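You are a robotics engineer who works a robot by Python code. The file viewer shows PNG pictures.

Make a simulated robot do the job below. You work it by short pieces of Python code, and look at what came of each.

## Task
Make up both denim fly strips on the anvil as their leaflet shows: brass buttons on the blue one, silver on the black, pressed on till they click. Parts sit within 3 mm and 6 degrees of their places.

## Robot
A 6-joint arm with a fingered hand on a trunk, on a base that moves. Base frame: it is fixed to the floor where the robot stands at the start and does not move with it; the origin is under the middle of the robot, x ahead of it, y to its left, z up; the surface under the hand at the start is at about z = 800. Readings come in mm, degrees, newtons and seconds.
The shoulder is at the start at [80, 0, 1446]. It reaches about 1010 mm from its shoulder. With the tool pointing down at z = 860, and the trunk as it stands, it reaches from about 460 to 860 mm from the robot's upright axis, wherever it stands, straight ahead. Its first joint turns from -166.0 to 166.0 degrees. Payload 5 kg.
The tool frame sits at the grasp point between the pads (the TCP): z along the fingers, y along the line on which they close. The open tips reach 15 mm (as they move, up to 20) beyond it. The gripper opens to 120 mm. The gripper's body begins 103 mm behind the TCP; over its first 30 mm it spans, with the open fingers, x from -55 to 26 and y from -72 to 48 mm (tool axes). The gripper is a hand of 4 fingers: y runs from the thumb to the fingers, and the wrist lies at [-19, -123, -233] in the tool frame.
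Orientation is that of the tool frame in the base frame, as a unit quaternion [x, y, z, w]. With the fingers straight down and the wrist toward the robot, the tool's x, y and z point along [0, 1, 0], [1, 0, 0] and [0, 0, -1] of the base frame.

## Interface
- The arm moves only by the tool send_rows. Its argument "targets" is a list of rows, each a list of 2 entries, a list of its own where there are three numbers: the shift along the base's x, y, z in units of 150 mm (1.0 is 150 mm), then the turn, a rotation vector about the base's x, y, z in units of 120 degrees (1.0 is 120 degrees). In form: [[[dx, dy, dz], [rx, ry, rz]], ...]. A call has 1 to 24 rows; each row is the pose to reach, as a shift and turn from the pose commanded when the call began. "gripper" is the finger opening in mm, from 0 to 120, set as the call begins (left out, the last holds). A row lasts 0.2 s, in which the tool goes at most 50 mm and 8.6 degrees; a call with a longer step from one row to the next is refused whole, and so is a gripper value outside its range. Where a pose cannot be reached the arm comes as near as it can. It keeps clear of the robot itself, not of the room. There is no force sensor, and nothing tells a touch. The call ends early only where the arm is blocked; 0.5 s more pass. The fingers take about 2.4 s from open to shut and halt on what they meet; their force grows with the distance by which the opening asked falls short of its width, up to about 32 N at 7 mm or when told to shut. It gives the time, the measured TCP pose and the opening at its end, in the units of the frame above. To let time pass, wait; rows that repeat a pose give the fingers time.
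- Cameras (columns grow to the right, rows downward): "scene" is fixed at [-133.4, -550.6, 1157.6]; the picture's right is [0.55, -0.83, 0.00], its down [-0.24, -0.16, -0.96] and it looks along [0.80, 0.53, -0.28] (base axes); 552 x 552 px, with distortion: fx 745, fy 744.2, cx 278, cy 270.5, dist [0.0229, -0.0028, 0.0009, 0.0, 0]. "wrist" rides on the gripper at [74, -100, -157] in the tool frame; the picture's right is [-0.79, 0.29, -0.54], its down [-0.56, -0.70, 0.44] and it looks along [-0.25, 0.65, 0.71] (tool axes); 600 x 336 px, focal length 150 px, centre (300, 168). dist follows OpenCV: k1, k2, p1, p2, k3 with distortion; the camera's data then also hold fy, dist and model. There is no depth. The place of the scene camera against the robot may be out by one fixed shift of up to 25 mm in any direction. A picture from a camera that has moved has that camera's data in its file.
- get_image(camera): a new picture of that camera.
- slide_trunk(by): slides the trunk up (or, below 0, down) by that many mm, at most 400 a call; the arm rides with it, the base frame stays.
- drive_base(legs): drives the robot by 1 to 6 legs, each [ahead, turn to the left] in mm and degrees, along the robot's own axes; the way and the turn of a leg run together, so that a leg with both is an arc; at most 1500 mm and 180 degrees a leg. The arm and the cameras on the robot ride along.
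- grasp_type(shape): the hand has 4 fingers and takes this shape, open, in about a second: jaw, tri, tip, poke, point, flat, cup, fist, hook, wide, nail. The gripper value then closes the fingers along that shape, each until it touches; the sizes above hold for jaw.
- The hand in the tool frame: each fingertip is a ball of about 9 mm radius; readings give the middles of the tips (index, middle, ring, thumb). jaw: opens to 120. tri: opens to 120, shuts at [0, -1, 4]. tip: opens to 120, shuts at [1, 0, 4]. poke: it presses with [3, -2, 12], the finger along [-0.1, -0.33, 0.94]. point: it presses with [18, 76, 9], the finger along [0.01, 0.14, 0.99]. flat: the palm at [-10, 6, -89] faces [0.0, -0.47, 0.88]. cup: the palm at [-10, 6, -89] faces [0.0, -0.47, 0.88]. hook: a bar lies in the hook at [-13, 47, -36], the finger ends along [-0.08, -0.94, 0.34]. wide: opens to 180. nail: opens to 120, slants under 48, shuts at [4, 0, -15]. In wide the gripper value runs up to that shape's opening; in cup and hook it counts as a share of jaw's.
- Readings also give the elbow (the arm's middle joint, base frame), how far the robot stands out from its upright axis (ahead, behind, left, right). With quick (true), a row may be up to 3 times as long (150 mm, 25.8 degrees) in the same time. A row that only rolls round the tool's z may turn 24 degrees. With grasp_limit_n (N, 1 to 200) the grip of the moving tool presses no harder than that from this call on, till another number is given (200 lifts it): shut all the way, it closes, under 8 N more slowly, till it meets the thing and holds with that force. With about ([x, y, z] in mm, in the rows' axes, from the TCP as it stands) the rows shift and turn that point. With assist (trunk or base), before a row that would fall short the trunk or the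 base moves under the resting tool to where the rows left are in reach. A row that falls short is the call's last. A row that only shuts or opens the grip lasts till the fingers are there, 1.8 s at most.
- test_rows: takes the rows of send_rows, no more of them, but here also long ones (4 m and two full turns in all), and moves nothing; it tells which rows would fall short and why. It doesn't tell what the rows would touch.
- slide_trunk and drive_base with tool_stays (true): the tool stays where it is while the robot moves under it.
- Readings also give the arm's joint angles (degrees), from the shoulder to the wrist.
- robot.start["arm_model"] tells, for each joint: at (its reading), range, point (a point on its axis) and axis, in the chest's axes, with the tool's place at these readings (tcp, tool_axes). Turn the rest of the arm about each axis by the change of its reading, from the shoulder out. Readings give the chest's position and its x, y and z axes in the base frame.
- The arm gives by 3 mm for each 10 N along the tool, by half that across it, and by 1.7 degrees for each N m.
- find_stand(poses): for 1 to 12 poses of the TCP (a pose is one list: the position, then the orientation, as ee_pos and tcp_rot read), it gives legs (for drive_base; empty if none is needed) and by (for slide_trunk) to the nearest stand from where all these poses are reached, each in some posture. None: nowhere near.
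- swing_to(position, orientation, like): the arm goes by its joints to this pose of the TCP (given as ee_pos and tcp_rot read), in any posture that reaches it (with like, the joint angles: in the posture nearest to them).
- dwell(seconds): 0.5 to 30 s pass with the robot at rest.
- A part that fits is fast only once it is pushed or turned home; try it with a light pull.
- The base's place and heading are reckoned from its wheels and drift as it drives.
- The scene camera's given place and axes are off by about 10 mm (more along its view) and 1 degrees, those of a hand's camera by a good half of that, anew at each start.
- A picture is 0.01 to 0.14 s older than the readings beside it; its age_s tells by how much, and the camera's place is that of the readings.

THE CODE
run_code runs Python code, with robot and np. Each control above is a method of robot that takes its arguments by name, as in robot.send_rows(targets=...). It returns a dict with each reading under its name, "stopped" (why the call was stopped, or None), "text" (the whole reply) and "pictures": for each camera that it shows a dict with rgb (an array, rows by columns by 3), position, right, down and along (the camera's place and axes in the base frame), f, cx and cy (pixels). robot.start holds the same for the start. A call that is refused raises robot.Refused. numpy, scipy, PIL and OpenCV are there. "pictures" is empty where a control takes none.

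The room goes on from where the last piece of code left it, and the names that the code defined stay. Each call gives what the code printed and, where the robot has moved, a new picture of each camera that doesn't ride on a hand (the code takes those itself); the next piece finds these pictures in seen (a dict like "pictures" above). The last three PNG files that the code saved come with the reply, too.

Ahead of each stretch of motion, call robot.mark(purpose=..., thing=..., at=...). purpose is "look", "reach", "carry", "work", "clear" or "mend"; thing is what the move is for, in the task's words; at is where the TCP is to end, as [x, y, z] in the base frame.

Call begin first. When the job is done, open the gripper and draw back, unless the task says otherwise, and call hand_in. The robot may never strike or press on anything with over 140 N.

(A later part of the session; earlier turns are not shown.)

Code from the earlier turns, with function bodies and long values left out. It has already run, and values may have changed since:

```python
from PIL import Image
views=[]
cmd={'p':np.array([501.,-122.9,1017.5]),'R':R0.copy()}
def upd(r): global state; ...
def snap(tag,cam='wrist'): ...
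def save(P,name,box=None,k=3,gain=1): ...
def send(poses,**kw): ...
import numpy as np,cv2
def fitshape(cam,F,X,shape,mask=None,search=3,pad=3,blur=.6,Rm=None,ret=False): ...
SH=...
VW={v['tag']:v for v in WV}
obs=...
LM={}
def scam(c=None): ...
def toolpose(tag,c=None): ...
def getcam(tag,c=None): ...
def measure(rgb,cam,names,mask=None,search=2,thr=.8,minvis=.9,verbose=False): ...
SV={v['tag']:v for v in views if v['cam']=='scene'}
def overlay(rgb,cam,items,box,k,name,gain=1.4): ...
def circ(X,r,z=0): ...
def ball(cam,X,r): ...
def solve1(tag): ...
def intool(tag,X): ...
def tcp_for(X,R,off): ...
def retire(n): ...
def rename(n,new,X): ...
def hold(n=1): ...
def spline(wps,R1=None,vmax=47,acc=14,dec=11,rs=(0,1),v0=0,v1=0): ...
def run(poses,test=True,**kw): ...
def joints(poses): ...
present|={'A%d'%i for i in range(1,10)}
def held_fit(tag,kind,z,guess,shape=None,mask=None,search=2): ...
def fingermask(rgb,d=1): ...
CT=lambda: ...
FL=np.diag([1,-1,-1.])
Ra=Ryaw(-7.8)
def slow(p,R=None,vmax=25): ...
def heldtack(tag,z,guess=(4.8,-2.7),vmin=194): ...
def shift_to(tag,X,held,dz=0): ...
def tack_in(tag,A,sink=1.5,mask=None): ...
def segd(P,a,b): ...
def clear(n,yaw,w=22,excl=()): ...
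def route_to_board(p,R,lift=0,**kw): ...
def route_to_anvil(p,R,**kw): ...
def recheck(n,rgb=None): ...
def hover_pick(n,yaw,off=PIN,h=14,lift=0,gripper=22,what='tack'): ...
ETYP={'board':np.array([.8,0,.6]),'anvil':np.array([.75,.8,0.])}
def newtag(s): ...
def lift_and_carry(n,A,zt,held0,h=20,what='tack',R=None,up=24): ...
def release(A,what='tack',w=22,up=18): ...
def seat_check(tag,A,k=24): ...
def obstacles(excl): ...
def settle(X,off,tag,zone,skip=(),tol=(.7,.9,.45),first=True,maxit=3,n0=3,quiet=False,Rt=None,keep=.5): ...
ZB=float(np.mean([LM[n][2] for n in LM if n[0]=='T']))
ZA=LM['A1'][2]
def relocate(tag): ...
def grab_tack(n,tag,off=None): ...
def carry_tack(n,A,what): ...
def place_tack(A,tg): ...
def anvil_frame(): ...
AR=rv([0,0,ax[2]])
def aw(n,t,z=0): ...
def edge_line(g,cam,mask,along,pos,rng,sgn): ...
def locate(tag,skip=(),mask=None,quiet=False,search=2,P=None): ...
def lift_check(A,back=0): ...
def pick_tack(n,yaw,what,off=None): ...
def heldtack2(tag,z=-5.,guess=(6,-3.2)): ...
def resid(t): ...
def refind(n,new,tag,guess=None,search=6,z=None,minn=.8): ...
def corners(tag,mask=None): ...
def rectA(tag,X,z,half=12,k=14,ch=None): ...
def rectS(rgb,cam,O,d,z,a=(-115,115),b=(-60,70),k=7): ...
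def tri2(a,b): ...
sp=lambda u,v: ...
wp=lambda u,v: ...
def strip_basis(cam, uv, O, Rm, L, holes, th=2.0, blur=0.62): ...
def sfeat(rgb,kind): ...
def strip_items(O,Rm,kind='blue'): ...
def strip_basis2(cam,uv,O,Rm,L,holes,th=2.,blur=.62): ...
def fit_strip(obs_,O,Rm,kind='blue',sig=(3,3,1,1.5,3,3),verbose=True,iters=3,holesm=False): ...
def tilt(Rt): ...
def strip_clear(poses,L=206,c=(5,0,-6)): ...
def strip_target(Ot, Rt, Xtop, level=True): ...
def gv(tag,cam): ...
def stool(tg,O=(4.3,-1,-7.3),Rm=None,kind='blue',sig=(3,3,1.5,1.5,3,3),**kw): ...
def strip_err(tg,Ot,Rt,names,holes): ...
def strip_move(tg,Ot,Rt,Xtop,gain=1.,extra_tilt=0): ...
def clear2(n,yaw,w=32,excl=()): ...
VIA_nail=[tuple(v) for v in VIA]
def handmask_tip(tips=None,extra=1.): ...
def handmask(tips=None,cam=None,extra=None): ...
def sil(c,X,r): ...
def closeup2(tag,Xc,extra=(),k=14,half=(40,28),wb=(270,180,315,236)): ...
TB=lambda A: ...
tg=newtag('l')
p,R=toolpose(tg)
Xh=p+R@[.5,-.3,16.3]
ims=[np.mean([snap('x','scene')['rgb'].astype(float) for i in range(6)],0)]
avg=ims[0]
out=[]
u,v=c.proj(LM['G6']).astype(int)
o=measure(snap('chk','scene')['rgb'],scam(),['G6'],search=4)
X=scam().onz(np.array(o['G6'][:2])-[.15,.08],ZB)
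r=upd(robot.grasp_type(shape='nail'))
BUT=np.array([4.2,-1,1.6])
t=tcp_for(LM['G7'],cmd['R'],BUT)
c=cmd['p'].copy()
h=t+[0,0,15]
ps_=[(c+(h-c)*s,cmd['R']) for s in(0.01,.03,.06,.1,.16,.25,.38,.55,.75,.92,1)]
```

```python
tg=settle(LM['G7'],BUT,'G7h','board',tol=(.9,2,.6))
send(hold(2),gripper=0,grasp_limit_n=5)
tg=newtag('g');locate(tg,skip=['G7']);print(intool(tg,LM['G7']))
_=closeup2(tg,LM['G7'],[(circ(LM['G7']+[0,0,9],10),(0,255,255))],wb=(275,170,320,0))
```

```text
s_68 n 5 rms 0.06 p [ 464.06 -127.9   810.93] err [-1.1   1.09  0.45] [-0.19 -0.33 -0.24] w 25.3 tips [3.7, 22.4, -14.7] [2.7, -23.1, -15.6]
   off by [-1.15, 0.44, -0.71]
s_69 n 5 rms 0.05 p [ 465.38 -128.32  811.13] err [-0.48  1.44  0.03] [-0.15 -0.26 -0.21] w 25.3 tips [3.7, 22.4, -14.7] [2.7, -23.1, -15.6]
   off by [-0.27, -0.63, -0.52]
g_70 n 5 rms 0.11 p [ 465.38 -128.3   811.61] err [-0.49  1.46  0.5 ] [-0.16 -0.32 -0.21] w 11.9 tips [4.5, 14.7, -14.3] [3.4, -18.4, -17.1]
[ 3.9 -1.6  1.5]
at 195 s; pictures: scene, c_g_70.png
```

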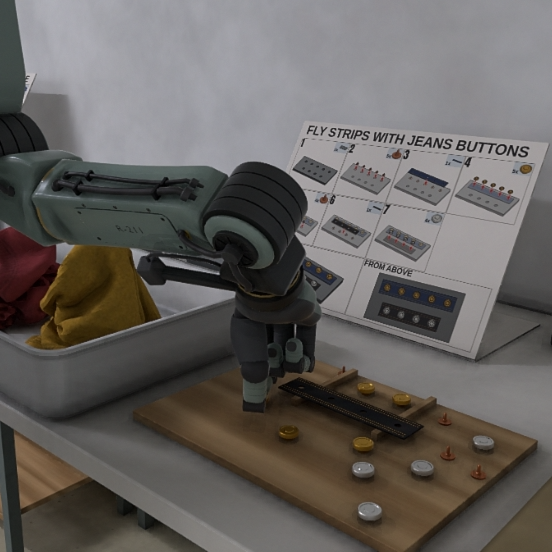

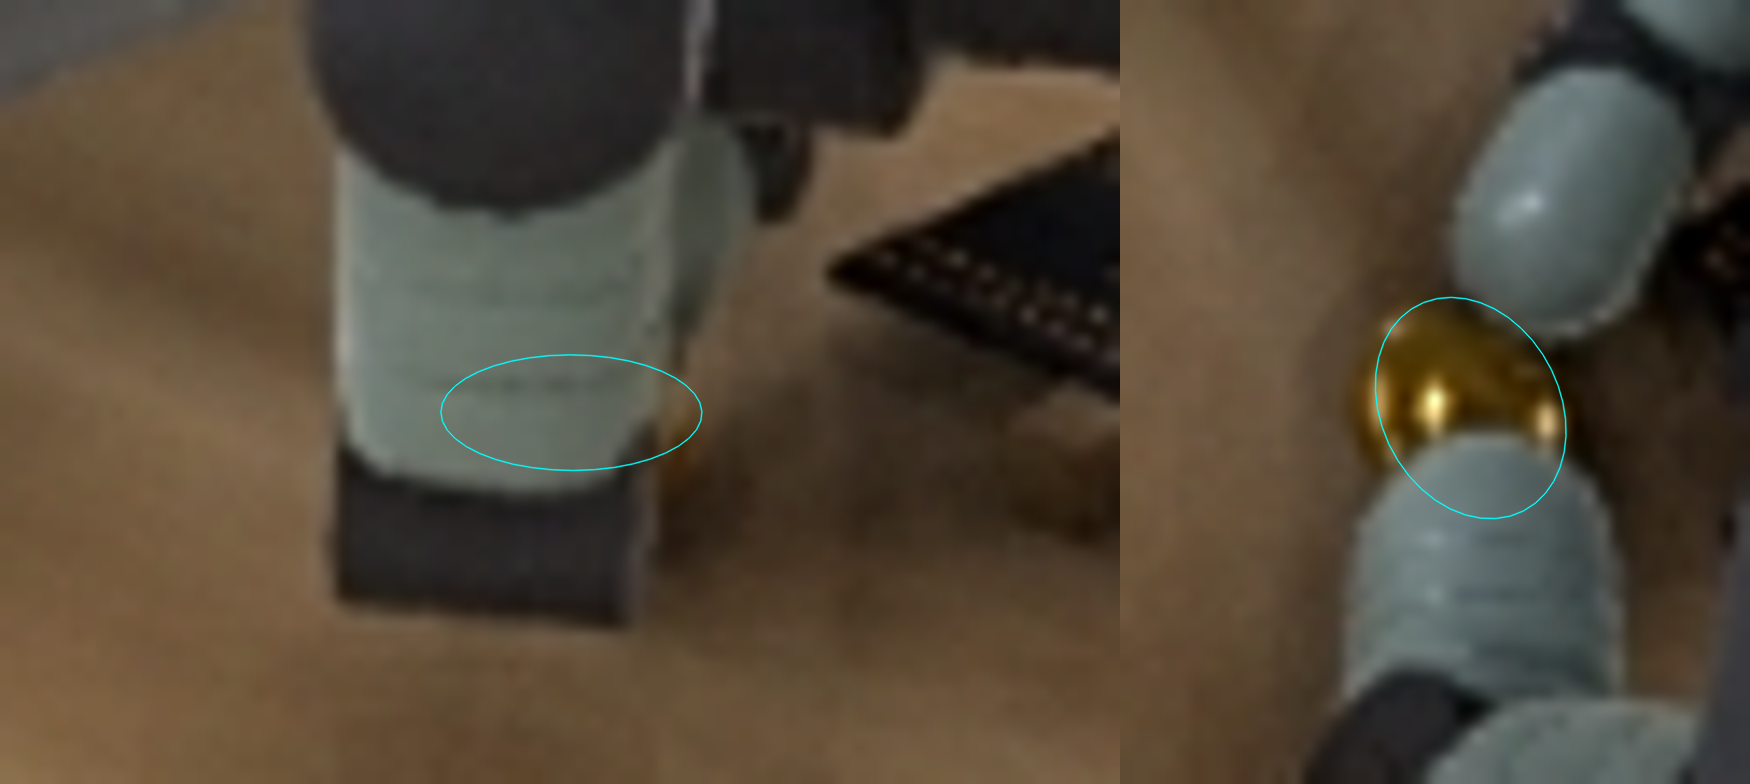

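```python
tgG=tg
TB=lambda A:tcp_for(LM[A]+[0,0,2],Ra,BUT)
robot.mark(purpose='carry',thing='brass button',at=TB('A1').tolist())
c=cmd['p'].copy();send([(c+[0,0,z],cmd['R']) for z in(5,13,21)]);retire('G7')
tg=newtag('l');locate(tg);p,R=toolpose(tg)
Xh=p+R@intool(tgG,LM['G7'])
_=closeup2(tg,Xh,[(circ(Xh+[0,0,9],10),(0,255,255))],wb=(275,170,320,0))
```

```text
l_71 n 5 rms 0.13 p [ 465.7  -129.5   833.56] err [-0.17  0.25  1.46] [-0.26 -0.26 -0.1 ] w 11.9 tips [4.5, 14.7, -14.3] [3.4, -18.4, -17.1]
at 196 s; pictures: scene, c_l_71.png
```

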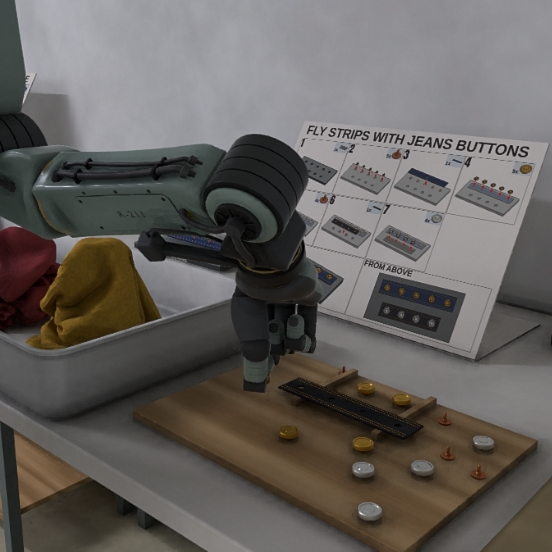

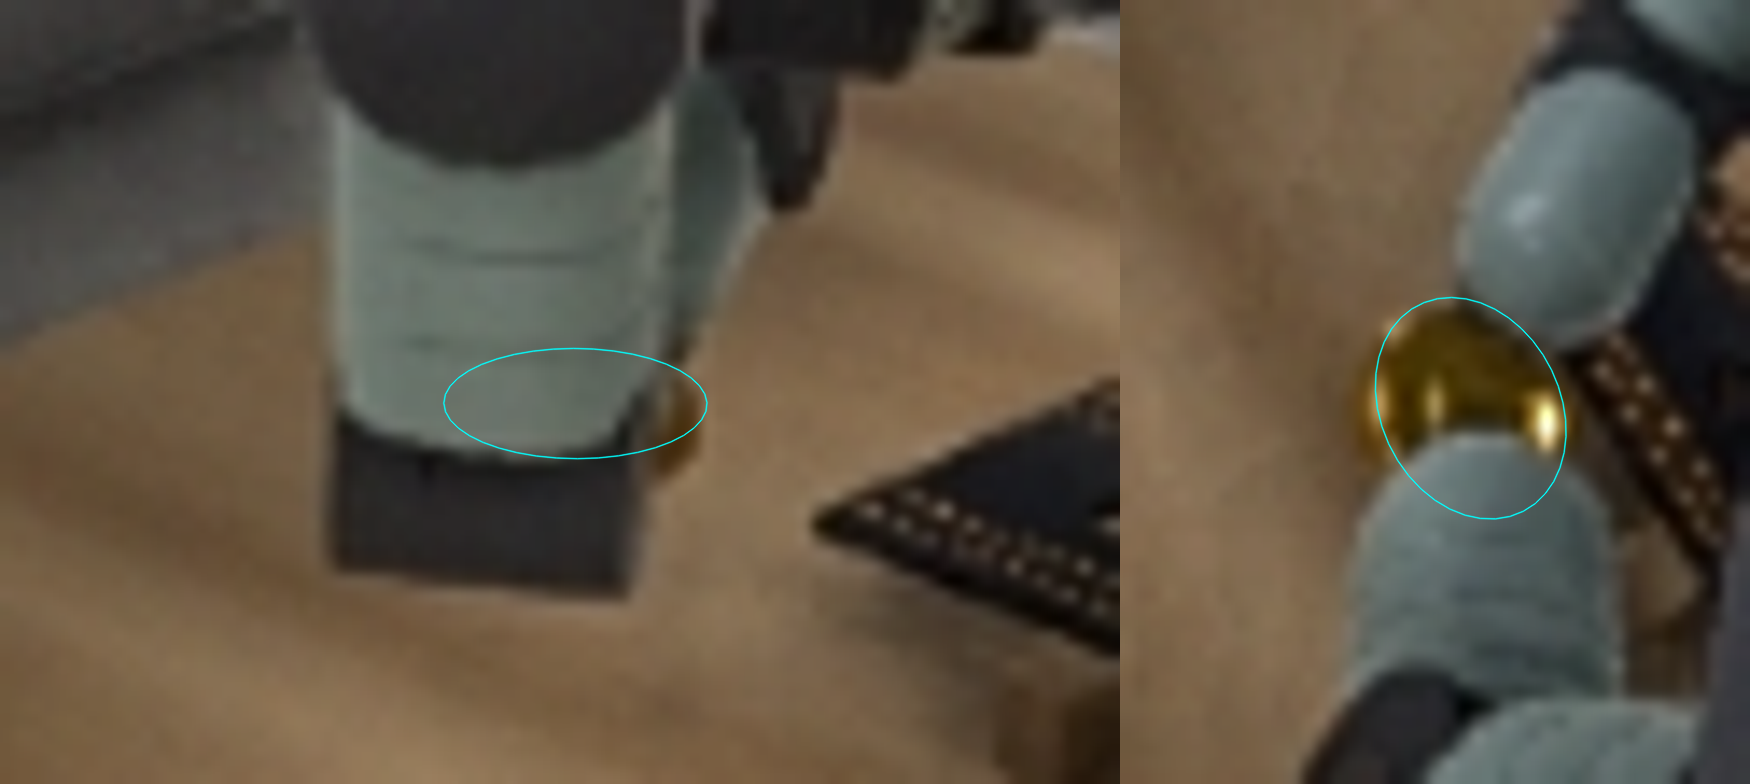

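```python
HB=intool(tgG,LM['G7']);print(HB)
t=tcp_for(LM['A1']+[0,0,9.5+6],Ra,HB)-ETYP['anvil']
ps_=route_to_anvil(t,Ra);print(len(ps_));run(ps_)
tg=newtag('h');locate(tg);p,R=toolpose(tg);Xh=p+R@HB;print((Xh-LM['A1'])@AR,obs[tg].keys())
_=closeup2(tg,LM['A1']+[0,0,8],[(circ(Xh+[0,0,9],10),(0,255,255)),(LM['A1']+[0,0,9.5],(255,255,0))],k=18,half=(26,22),wb=(275,178,320,0))
save(VW[tg],'b.png',box=(220,130,400,290),k=7,gain=1.3)
```

```text
[ 3.9 -1.6  1.5]
21
h_72 n 4 rms 0.07 p [969.95 423.59 833.5 ] err [-0.87 -0.53  2.06] [-0.05 -0.06 -0.13] w 9.6 tips [4.8, 12.1, -15.7] [2.7, -19.6, -16.5]
[-1.8 -1.5 17.2] dict_keys(['A9', 'A8', 'A6', 'A7'])
at 201 s; pictures: scene, c_h_72.png, b.png
```

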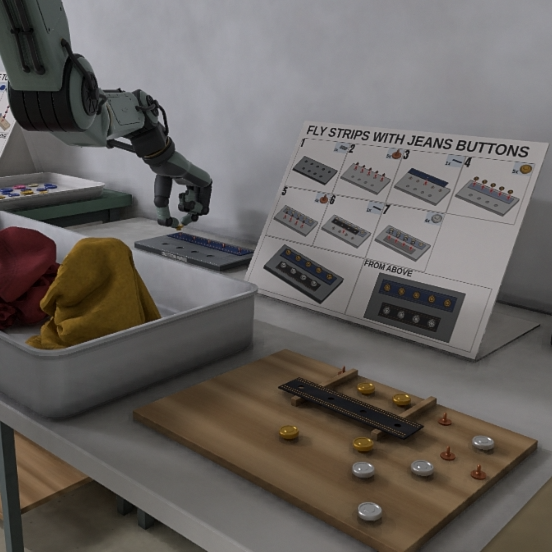

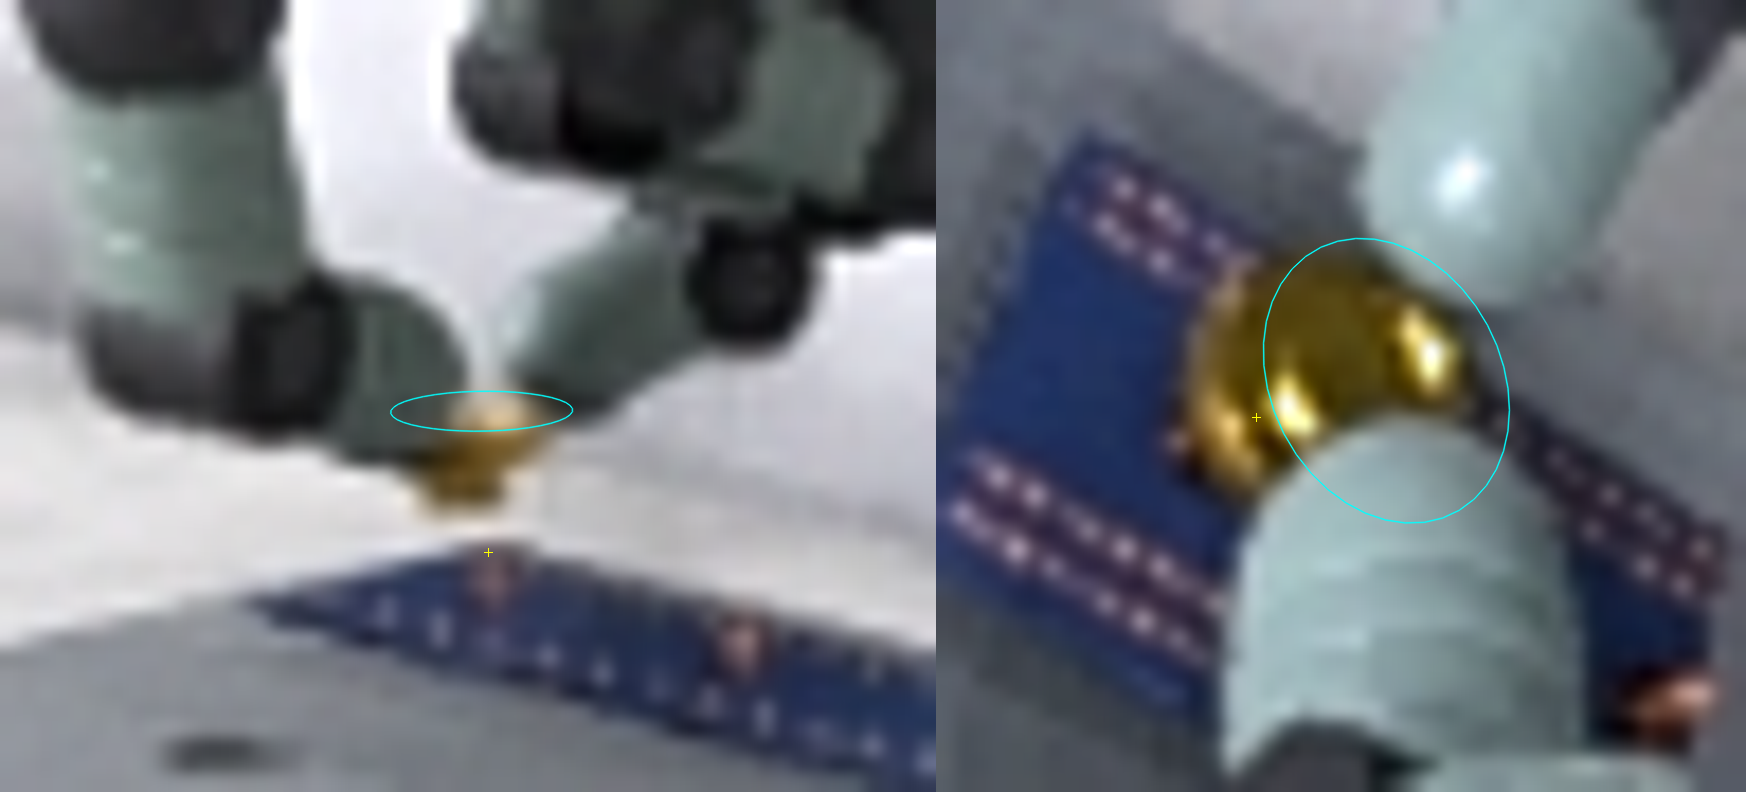

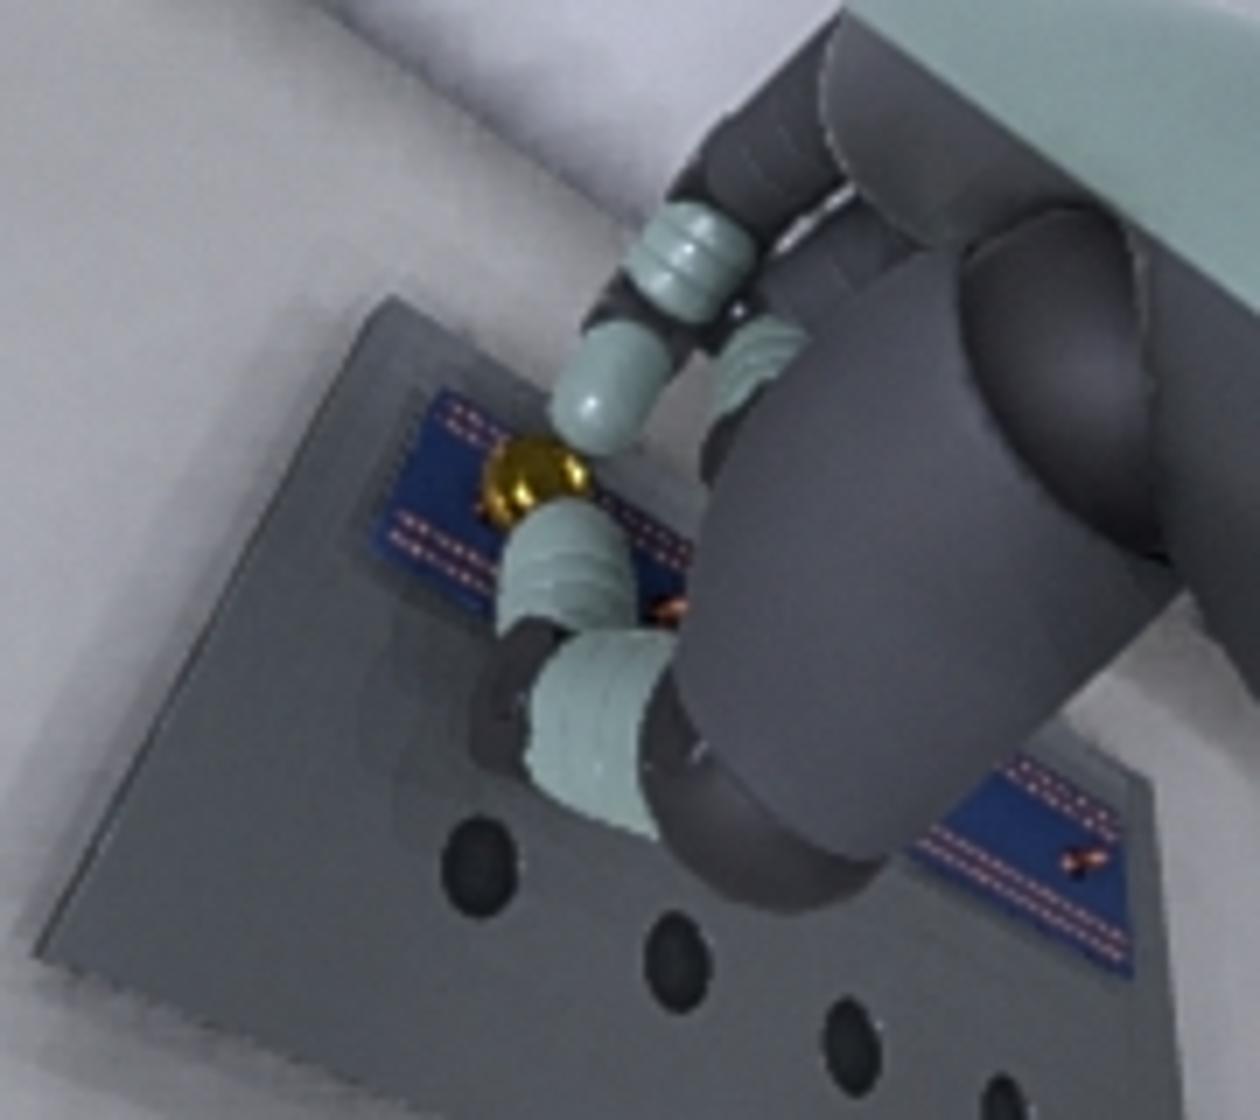

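```python
SH['btn']=[[(5.2,0),(5.2,4.6)],[(9.9,4.5),(9.9,9),(9.2,9.7)]]
def yel(rgb):
    g=rgb.astype(float);return np.clip(((g[...,0]+g[...,1])/2-g[...,2])/((g[...,0]+g[...,1])/2+25),-.1,.5)*100
def heldbtn(tag,z=1.5,guess=(5.5,-2.5),F=None,d=1,show_=False):
    rgb=VW[tag]['rgb'].astype(float);m=fingermask(rgb,d);F=yel(rgb) if F is None else F
    r=fitshape(CT(),F,np.array([*guess,z]),SH['btn'],m,search=3,Rm=FL,blur=.8);X=CT().onz(r[0],z)
    return X,round(float(r[1]),2),round(float(r[2]),2)
for t in('g_70','l_71','h_72'): print(t,heldbtn(t))
X,_,_=heldbtn('h_72');p,R=toolpose('h_72');Xw=p+R@X;print((Xw-LM['A1'])@AR)
Sx=SV['h_72'];r=fitshape(scam(),yel(Sx['rgb']),Xw,SH['btn'],fingermask(Sx['rgb'],0),search=2,blur=.8);print('scene',r[0]-scam().proj(Xw),r[1:])
def btn_items(Xw,col=(0,255,255)): return [(circ(Xw+[0,0,z],r_),col) for z,r_ in((9,9.9),(4.5,9.9),(0,5.2))]
u,v=scam().proj(Xw).astype(int)
a=overlay(Sx['rgb'],scam(),btn_items(Xw)+[(LM['A1']+[0,0,9.5],(255,255,0))],(u-16,v-16,u+16,v+14),26,None,1.5)
b=overlay(VW['h_72']['rgb'],getcam('h_72'),btn_items(Xw)[:2],(282,184,314,214),26,None,1.7)
Image.fromarray(np.hstack([a,b])).save('a.png')
```

```text
g_70 (array([ 4.3, -2.3,  1.5]), 0.73, 0.7)
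l_71 (array([ 4.3, -2.8,  1.5]), 0.67, 0.69)
h_72 (array([ 6.7, -3.8,  1.5]), 0.92, 0.73)
[-4.   1.3 17.2]
scene [1.3 1. ] (np.float64(0.8500729505101998), np.float64(0.9663453397423147))
at 201 s; pictures: a.png
```

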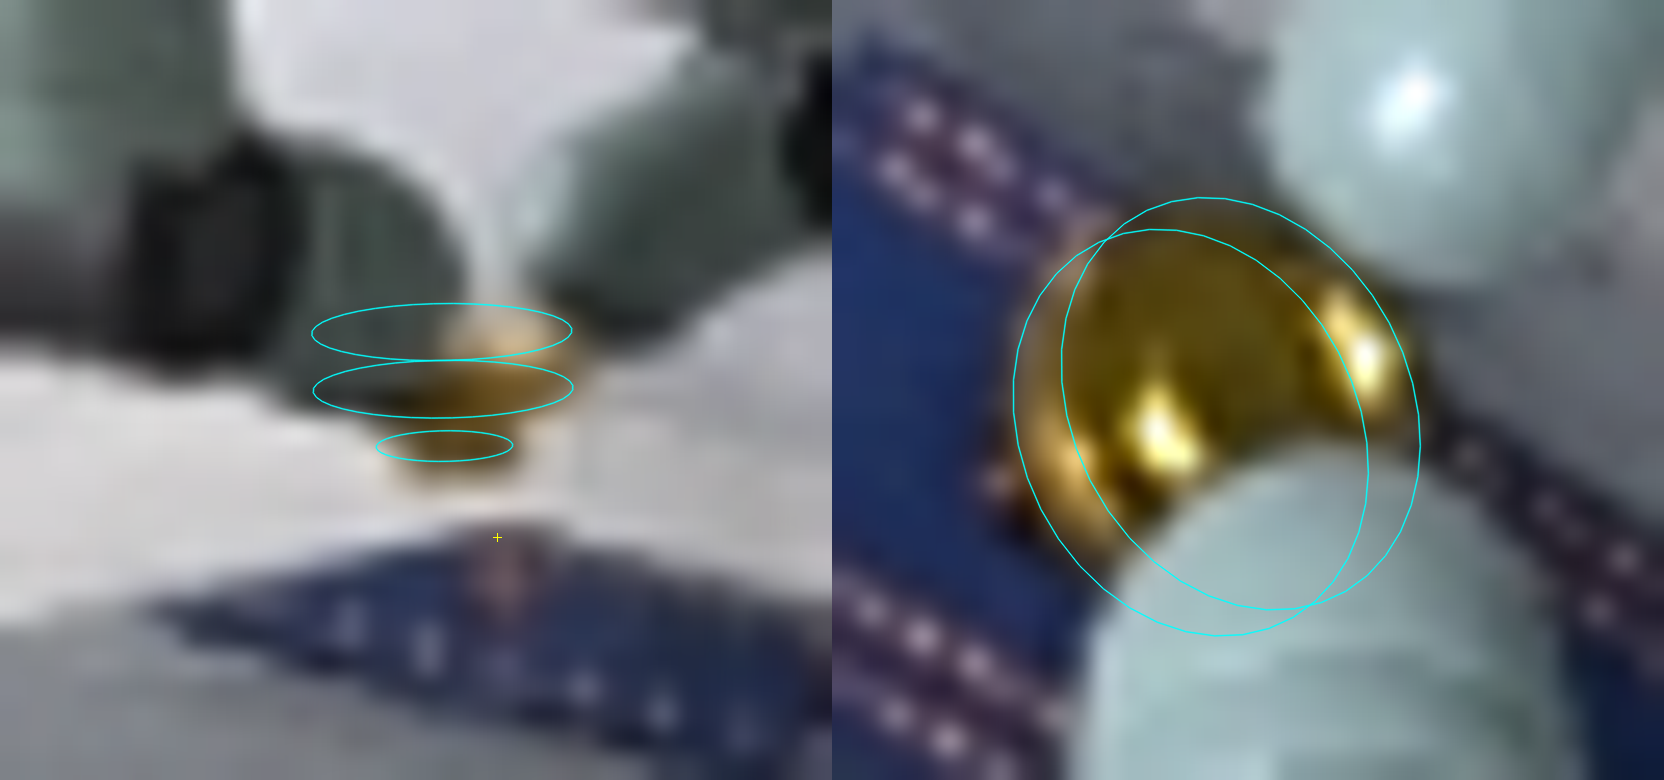

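```python
STEM={A:LM[A].copy() for A in('A1','A2','A3','A4','A5')};STEM['A1']=STEM['A1']+AR[:,1]*.5
HB=np.array([6.3,-3.05,2.9])
d=shift_to('h_72',STEM['A1']+[0,0,11.2],HB);print(d);d[2]+=.7
c=cmd['p'].copy();send([(c+d*[.8,.8,.45],cmd['R']),(c+d,cmd['R'])],grasp_limit_n=3.5)
def look_btn(A,z,guess=(6,-3),pre='s'):
    tg=newtag(pre);locate(tg);SV[tg]=Sx=snap(tg,'scene');X,q,vis=heldbtn(tg,z,guess);p,R=toolpose(tg);Xw=p+R@X
    print('held',X.round(2).tolist(),q,vis,'vs stem',((Xw-STEM[A])@AR).round(2).tolist())
    u,v=scam().proj(STEM[A]+[0,0,9]).astype(int)
    a=overlay(Sx['rgb'],scam(),btn_items(Xw)+[(STEM[A]+[0,0,9.5],(255,255,0))],(u-16,v-18,u+16,v+12),26,None,1.5)
    b=overlay(VW[tg]['rgb'],getcam(tg),btn_items(Xw)[:2],(282,184,314,214),26,None,1.7)
    Image.fromarray(np.hstack([a,b])).save('c_%s.png'%tg);return tg,X
tg,X=look_btn('A1',2.9)
```

```text
[ 3.1 -0.8 -4.6]
s_73 n 5 rms 0.47 p [974.73 422.79 828.87] err [ 0.8  -0.49  1.35] [-0.11 -0.22 -0.15] w 9.7 tips [5.3, 13.1, -14.2] [3.0, -18.3, -15.4]
held [6.18, -2.71, 2.9] 0.92 0.71 vs stem [2.0, 0.15, 11.17]
at 202 s; pictures: scene, c_s_73.png
```

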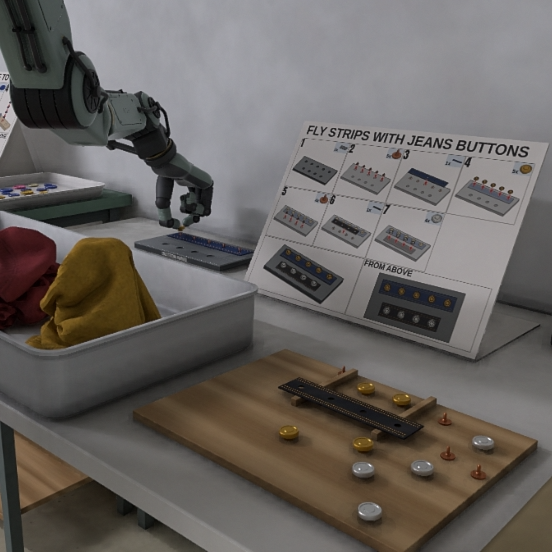

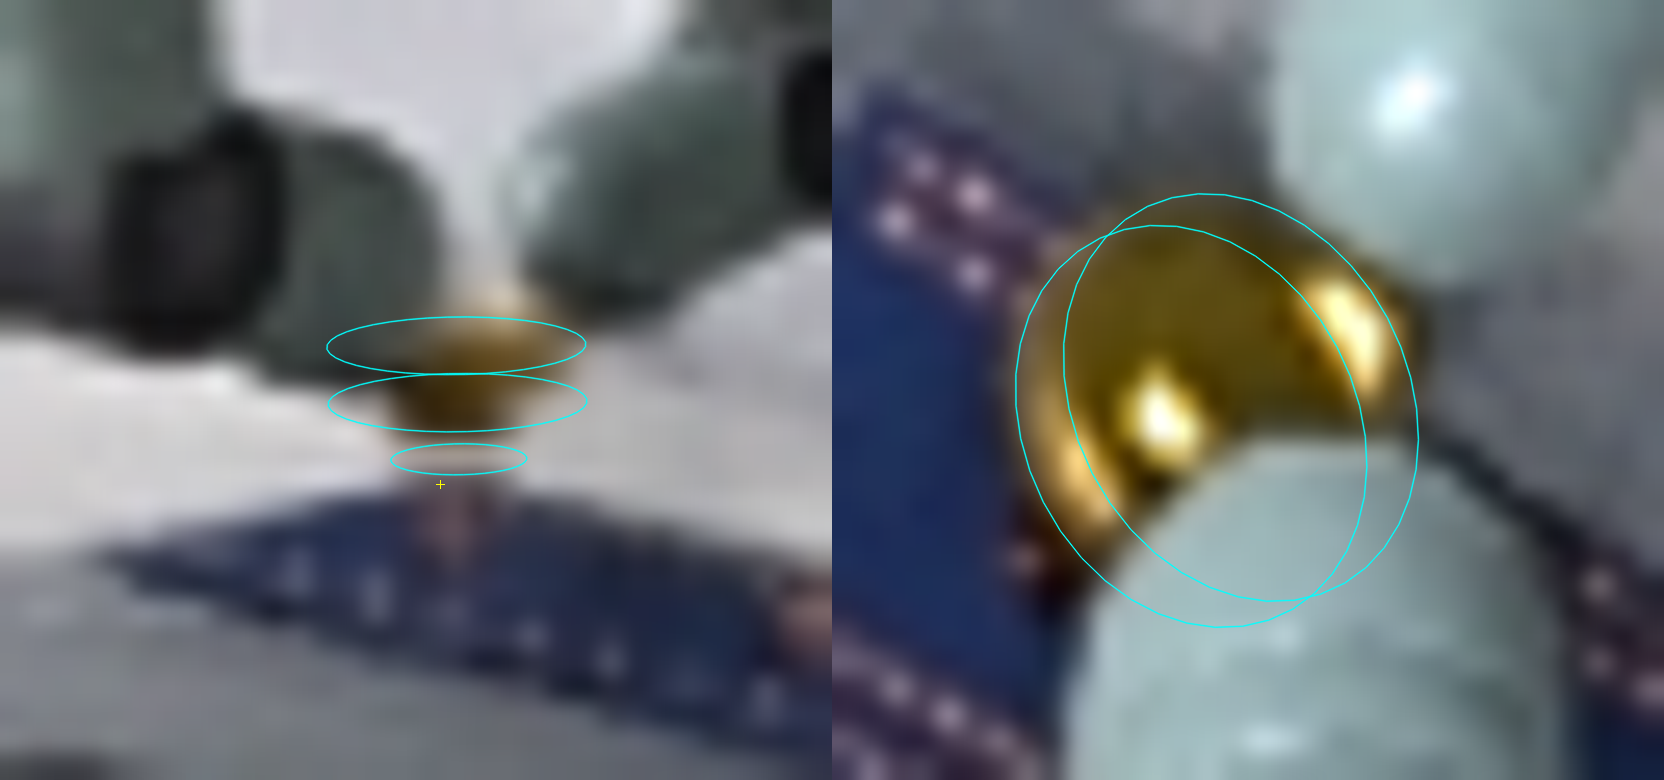

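```python
print(resid('s_73'),VW['s_73']['tm'][0],VW['s_73']['st']['ee_pos'])
corners=lambda tag,mask=None:{}
for t in('h_72','s_73'):
    locate(t,P=VW[t]);print(resid(t),VW[t]['tm'][0])
    p,R=toolpose(t)
    for z in(1.5,2.9):
        X,q,vis=heldbtn(t,z);Xw=p+R@X;Sx=SV[t]
        r=fitshape(scam(),yel(Sx['rgb']),Xw,SH['btn'],fingermask(Sx['rgb'],0),search=2,blur=.8)
        print(t,z,((Xw-STEM['A1'])@AR).round(2).tolist(),'scene',(r[0]-scam().proj(Xw)).round(2).tolist())
ims=[]
for t in('h_72','s_73'):
    p,R=toolpose(t);X,q,vis=heldbtn(t,1.5);Xw=p+R@X;u,v=scam().proj(STEM['A1']+[0,0,9]).astype(int)
    av=SV[t]['rgb'] if t=='h_72' else np.mean([snap('x','scene')['rgb'].astype(float) for i in range(6)],0)
    tips=np.array(VW[t]['st']['fingertips'])
    ims.append(overlay(av,scam(),btn_items(Xw)+[(STEM['A1']+[0,0,9.5],(255,255,0)),(sil(scam(),p+R@tips[0],9),(0,255,0)),(sil(scam(),p+R@tips[3],10.3),(0,255,0))],(u-16,v-22,u+16,v+12),26,None,1.4))
Image.fromarray(np.hstack(ims)).save('a.png')
```

```text
{'A9': [0.11, 0.01], 'A8': [0.04, 0.0], 'A6': [-0.19, -0.1], 'A7': [-0.06, -0.03], 'C1': [1.31, 0.69]} [974.8 423.9 829. ] [974.8, 422.9, 828.9]
h_72 n 4 rms 0.07 p [969.95 423.59 833.5 ] err [-0.87 -0.53  2.06] [-0.05 -0.06 -0.13] w 9.6 tips [4.8, 12.1, -15.7] [2.7, -19.6, -16.5]
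{'A9': [0.06, 0.08], 'A8': [-0.07, 0.01], 'A6': [0.13, 0.0], 'A7': [-0.07, -0.01]} [970.7 424.1 833.3]
h_72 1.5 [-3.98, 0.81, 17.21] scene [1.27, 0.98]
h_72 2.9 [-3.12, 0.12, 15.81] scene [0.72, 0.28]
s_73 n 4 rms 0.02 p [974.64 423.46 829.53] err [0.71 0.18 2.01] [-0.08 -0.21 -0.11] w 9.7 tips [5.3, 13.1, -14.2] [3.0, -18.3, -15.4]
{'A9': [0.03, 0.03], 'A8': [0.02, 0.02], 'A6': [0.0, -0.04], 'A7': [0.01, -0.0]} [974.8 423.9 829. ]
s_73 1.5 [0.91, 1.38, 13.23] scene [1.47, 0.46]
s_73 2.9 [1.85, 0.73, 11.84] scene [0.86, -0.22]
at 202 s; pictures: a.png
```

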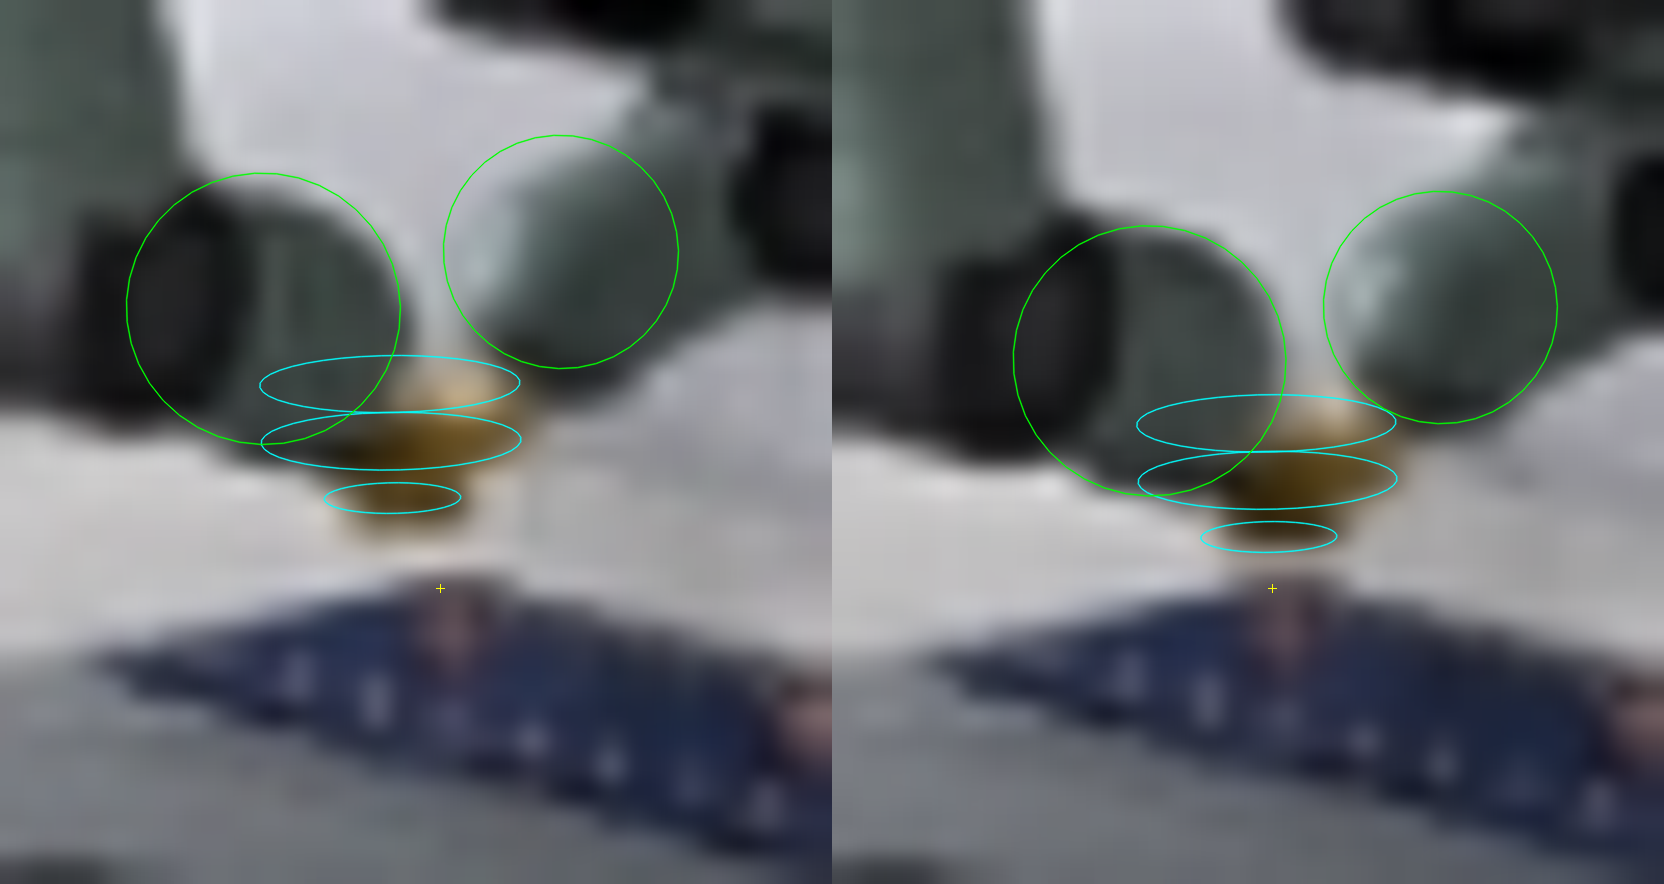

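```python
for t in('u_44','curw','B2h','l_56'):
    p,R=toolpose(t);print(t,end=': ')
    for A in('A1','A2','A3','A4','A5'):
        try:
            e,q,vis=tack_in(t,A,mask=handmask(VW[t]['st']['fingertips']))
            if q>.8 and vis>.9: print(A,((R@e)@AR)[:2].round(1).tolist(),q,end='  ')
        except Exception as ex: pass
    print()
if 'tipw' not in VW: locate('tipw',P=gv('tipw','wrist'))
stem=[[(2.4,.5),(2.2,2.)],[(1.5,2),(1.5,8.6),(.8,9.5)]]
for t in('o_61','u_62','tipw','h_72','s_73'):
    c=getcam(t);rgb=VW[t]['rgb'].astype(float);m=handmask(VW[t]['st']['fingertips']);print(t,end=': ')
    for A in('A1','A2','A3','A4','A5'):
        try:
            r=fitshape(c,rgb[...,0]-.6*rgb[...,1]-.15*rgb[...,2],LM[A],[[(1.5,3),(1.5,8.6),(.8,9.5)]],m,search=2,pad=2,blur=.8)
            if r[1]>.7 and r[2]>.9: print(A,((c.onz(r[0],ZA)-LM[A])@AR)[:2].round(1).tolist(),round(r[1],2),end='  ')
        except Exception as ex: pass
    print()
```

```text
u_44: A5 [0.2, -1.2] 0.98  
curw: A1 [0.7, 0.5] 0.99  A2 [-0.0, -0.0] 0.99  A3 [0.3, -0.8] 0.99  
B2h: A1 [0.7, 0.8] 0.98  A2 [0.4, -0.0] 0.98  A3 [0.9, -0.4] 0.98  A4 [0.5, 0.3] 0.98  
l_56: A1 [0.5, 0.8] 0.98  A2 [-0.1, 0.0] 0.97  A3 [0.5, 0.0] 0.98  A4 [0.7, 0.6] 0.99  
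tipw n 4 rms 0.07 p [899.26 312.56 885.31] err [ -74.67 -110.72   57.79] [-0.03 -0.08 -0.22] w 110.7 tips [0.7, 63.2, 5.3] [0.8, -67.8, 3.0]
o_61: A1 [0.8, 0.9] 0.93  A2 [-1.1, -0.0] 0.91  A3 [-1.8, 0.7] 0.89  
u_62: A1 [-0.1, 0.8] 0.94  A2 [-0.7, 0.1] 0.88  A3 [-2.3, 1.0] 0.86  
tipw: A1 [0.1, 0.3] 0.81  A2 [-0.5, -0.4] 0.92  A3 [-2.5, 1.1] 0.9  A4 [-0.9, 0.1] 0.9  A5 [-1.9, 1.6] 0.83  
h_72: A5 [-0.6, 0.6] 0.79  
s_73: A5 [-1.3, 2.0] 0.9
at 202 s; pictures: none, as the robot has not moved
```

```python
for A,(n_,t_) in dict(A1=(.4,.7),A2=(0,0),A3=(.3,-.3),A4=(.4,.4),A5=(0,-.4)).items(): STEM[A]=LM[A]+AR@[n_,t_,0]
d=AR@[-1.,-.85,-4.6];c=cmd['p'].copy()
send([(c+d*[1,1,.3],cmd['R']),(c+d,cmd['R'])])
tg,X=look_btn('A1',2.2)
```

```text
s_74 n 4 rms 0.04 p [972.26 423.36 824.17] err [-0.57  0.78  1.25] [-0.13 -0.08 -0.15] w 9.6 tips [5.3, 13.1, -14.2] [3.0, -18.3, -15.4]
held [5.98, -2.82, 2.2] 0.93 0.7 vs stem [-1.04, -0.03, 7.17]
at 203 s; pictures: scene, c_s_74.png
```

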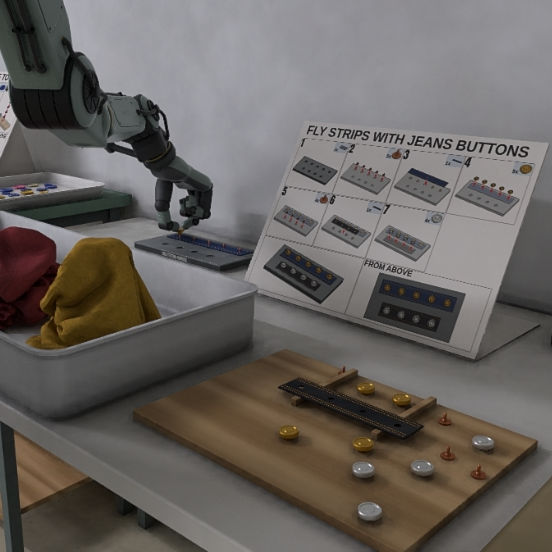

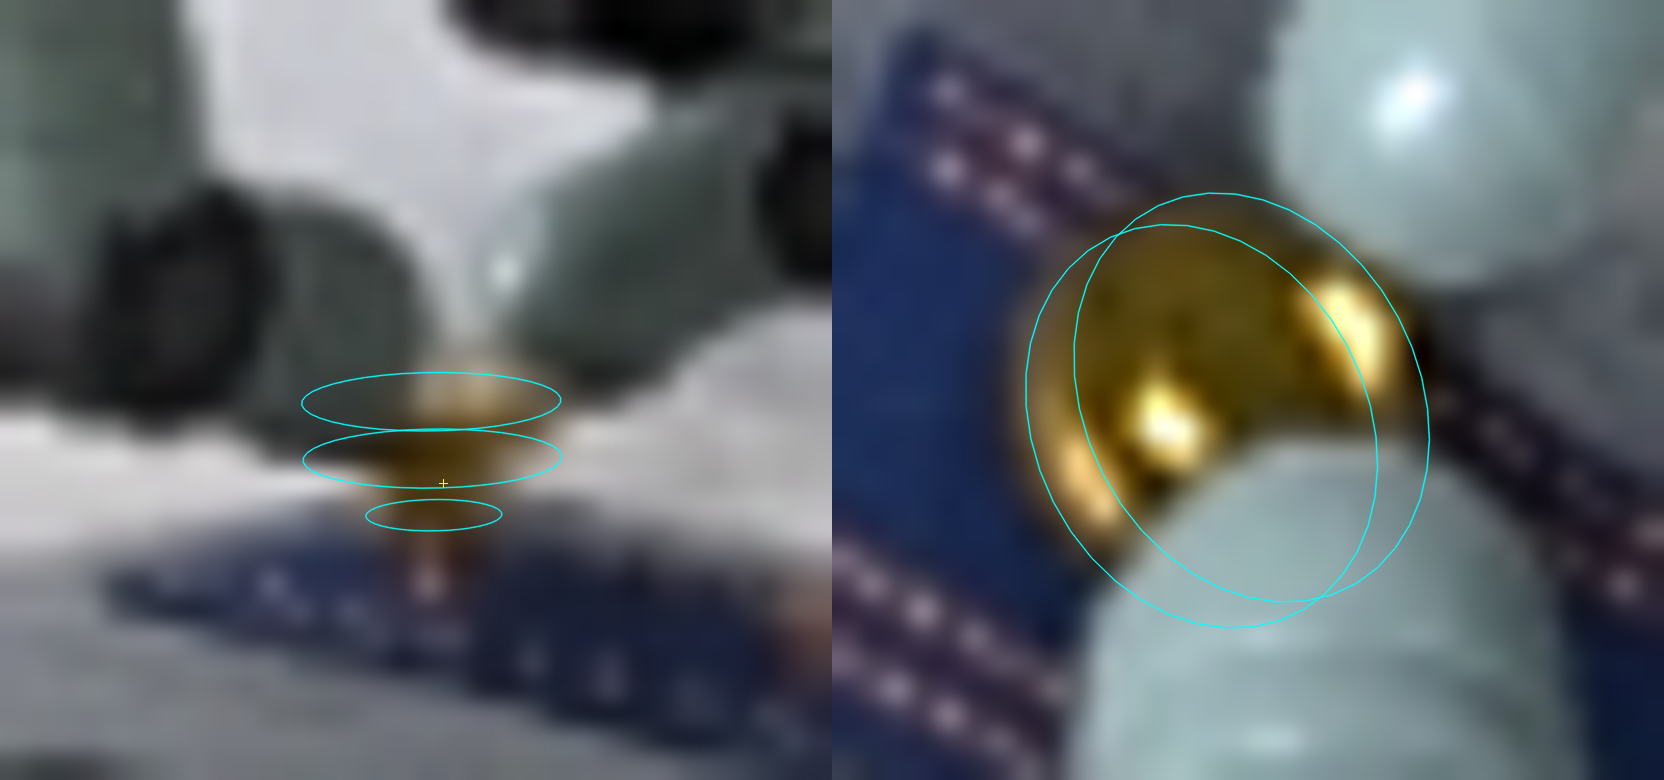

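```python
robot.mark(purpose='work',thing='brass button',at=(cmd['p']+[0,0,-7]).tolist())
d=AR@[.6,0,-6.];c=cmd['p'].copy()
send([(c+d*[1,1,.45],cmd['R']),(c+d,cmd['R'])])
tg,X=look_btn('A1',1.5)
```

```text
s_75 n 4 rms 0.07 p [973.3  422.72 820.2 ] err [-0.12  0.22  3.27] [ 0.   -0.28 -0.16] w 9.6 tips [5.3, 13.1, -14.2] [3.0, -18.3, -15.4]
held [6.26, -3.3, 1.5] 0.92 0.72 vs stem [-0.4, -0.23, 3.91]
at 204 s; pictures: scene, c_s_75.png
```

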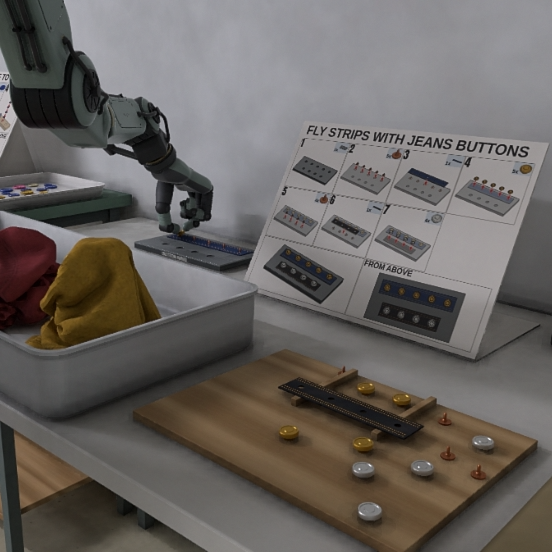

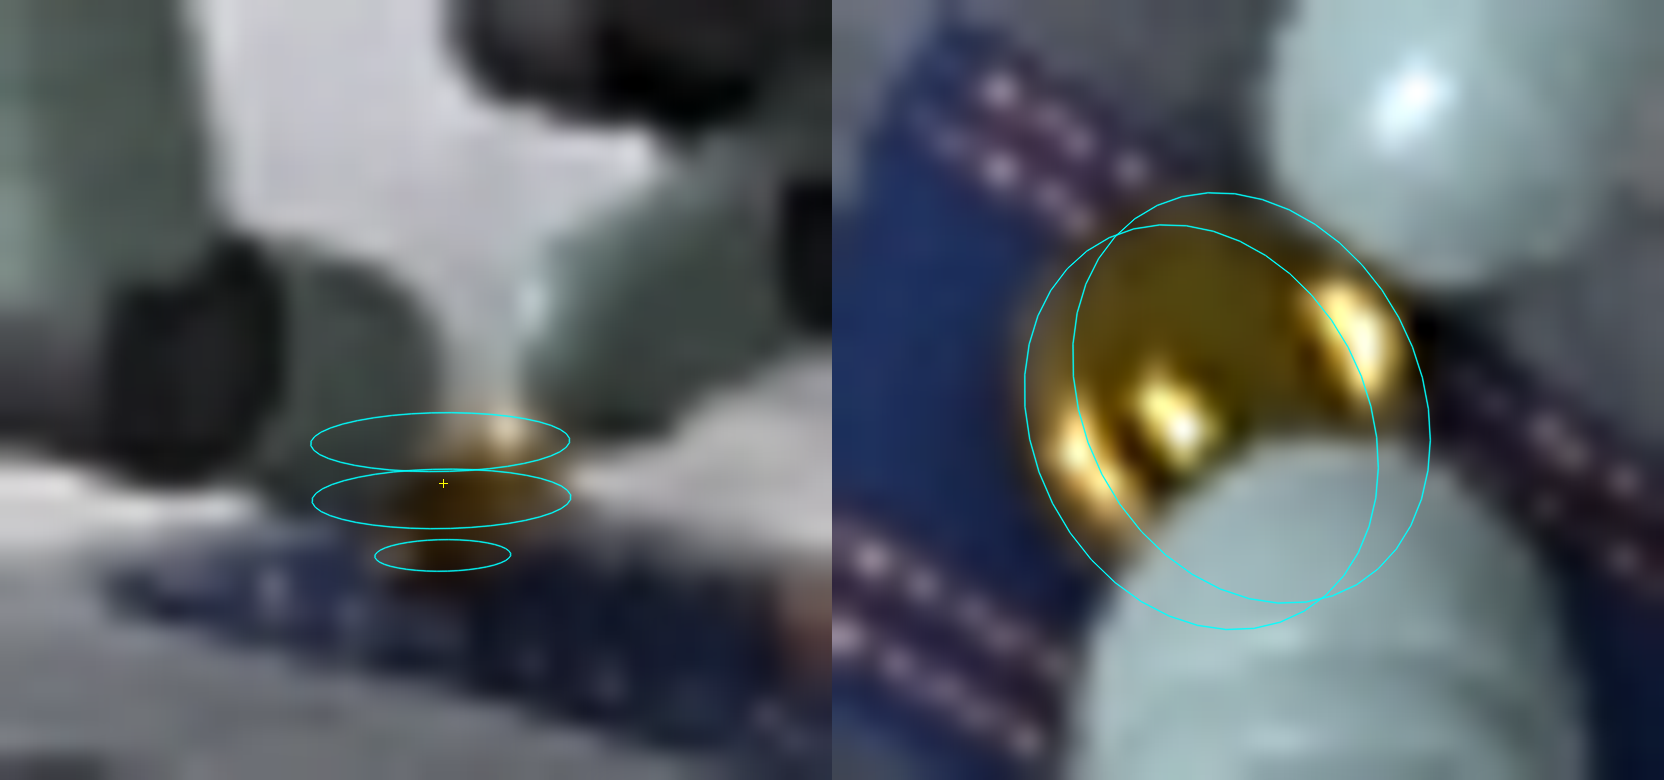

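```python
d=np.array([0,0,-5.]);c=cmd['p'].copy()
send([(c+d*.4,cmd['R']),(c+d*.8,cmd['R']),(c+d,cmd['R'])],grasp_limit_n=12)
tg,X=look_btn('A1',1.0)
```

```text
s_76 n 4 rms 0.06 p [973.57 422.07 818.51] err [ 0.15 -0.42  6.58] [ 0.11 -0.39 -0.14] w 10.4 tips [5.1, 13.8, -14.5] [2.4, -19.2, -16.0]
held [6.25, -3.49, 1.0] 0.94 0.69 vs stem [-0.23, -0.84, 2.72]
at 204 s; pictures: scene, c_s_76.png
```

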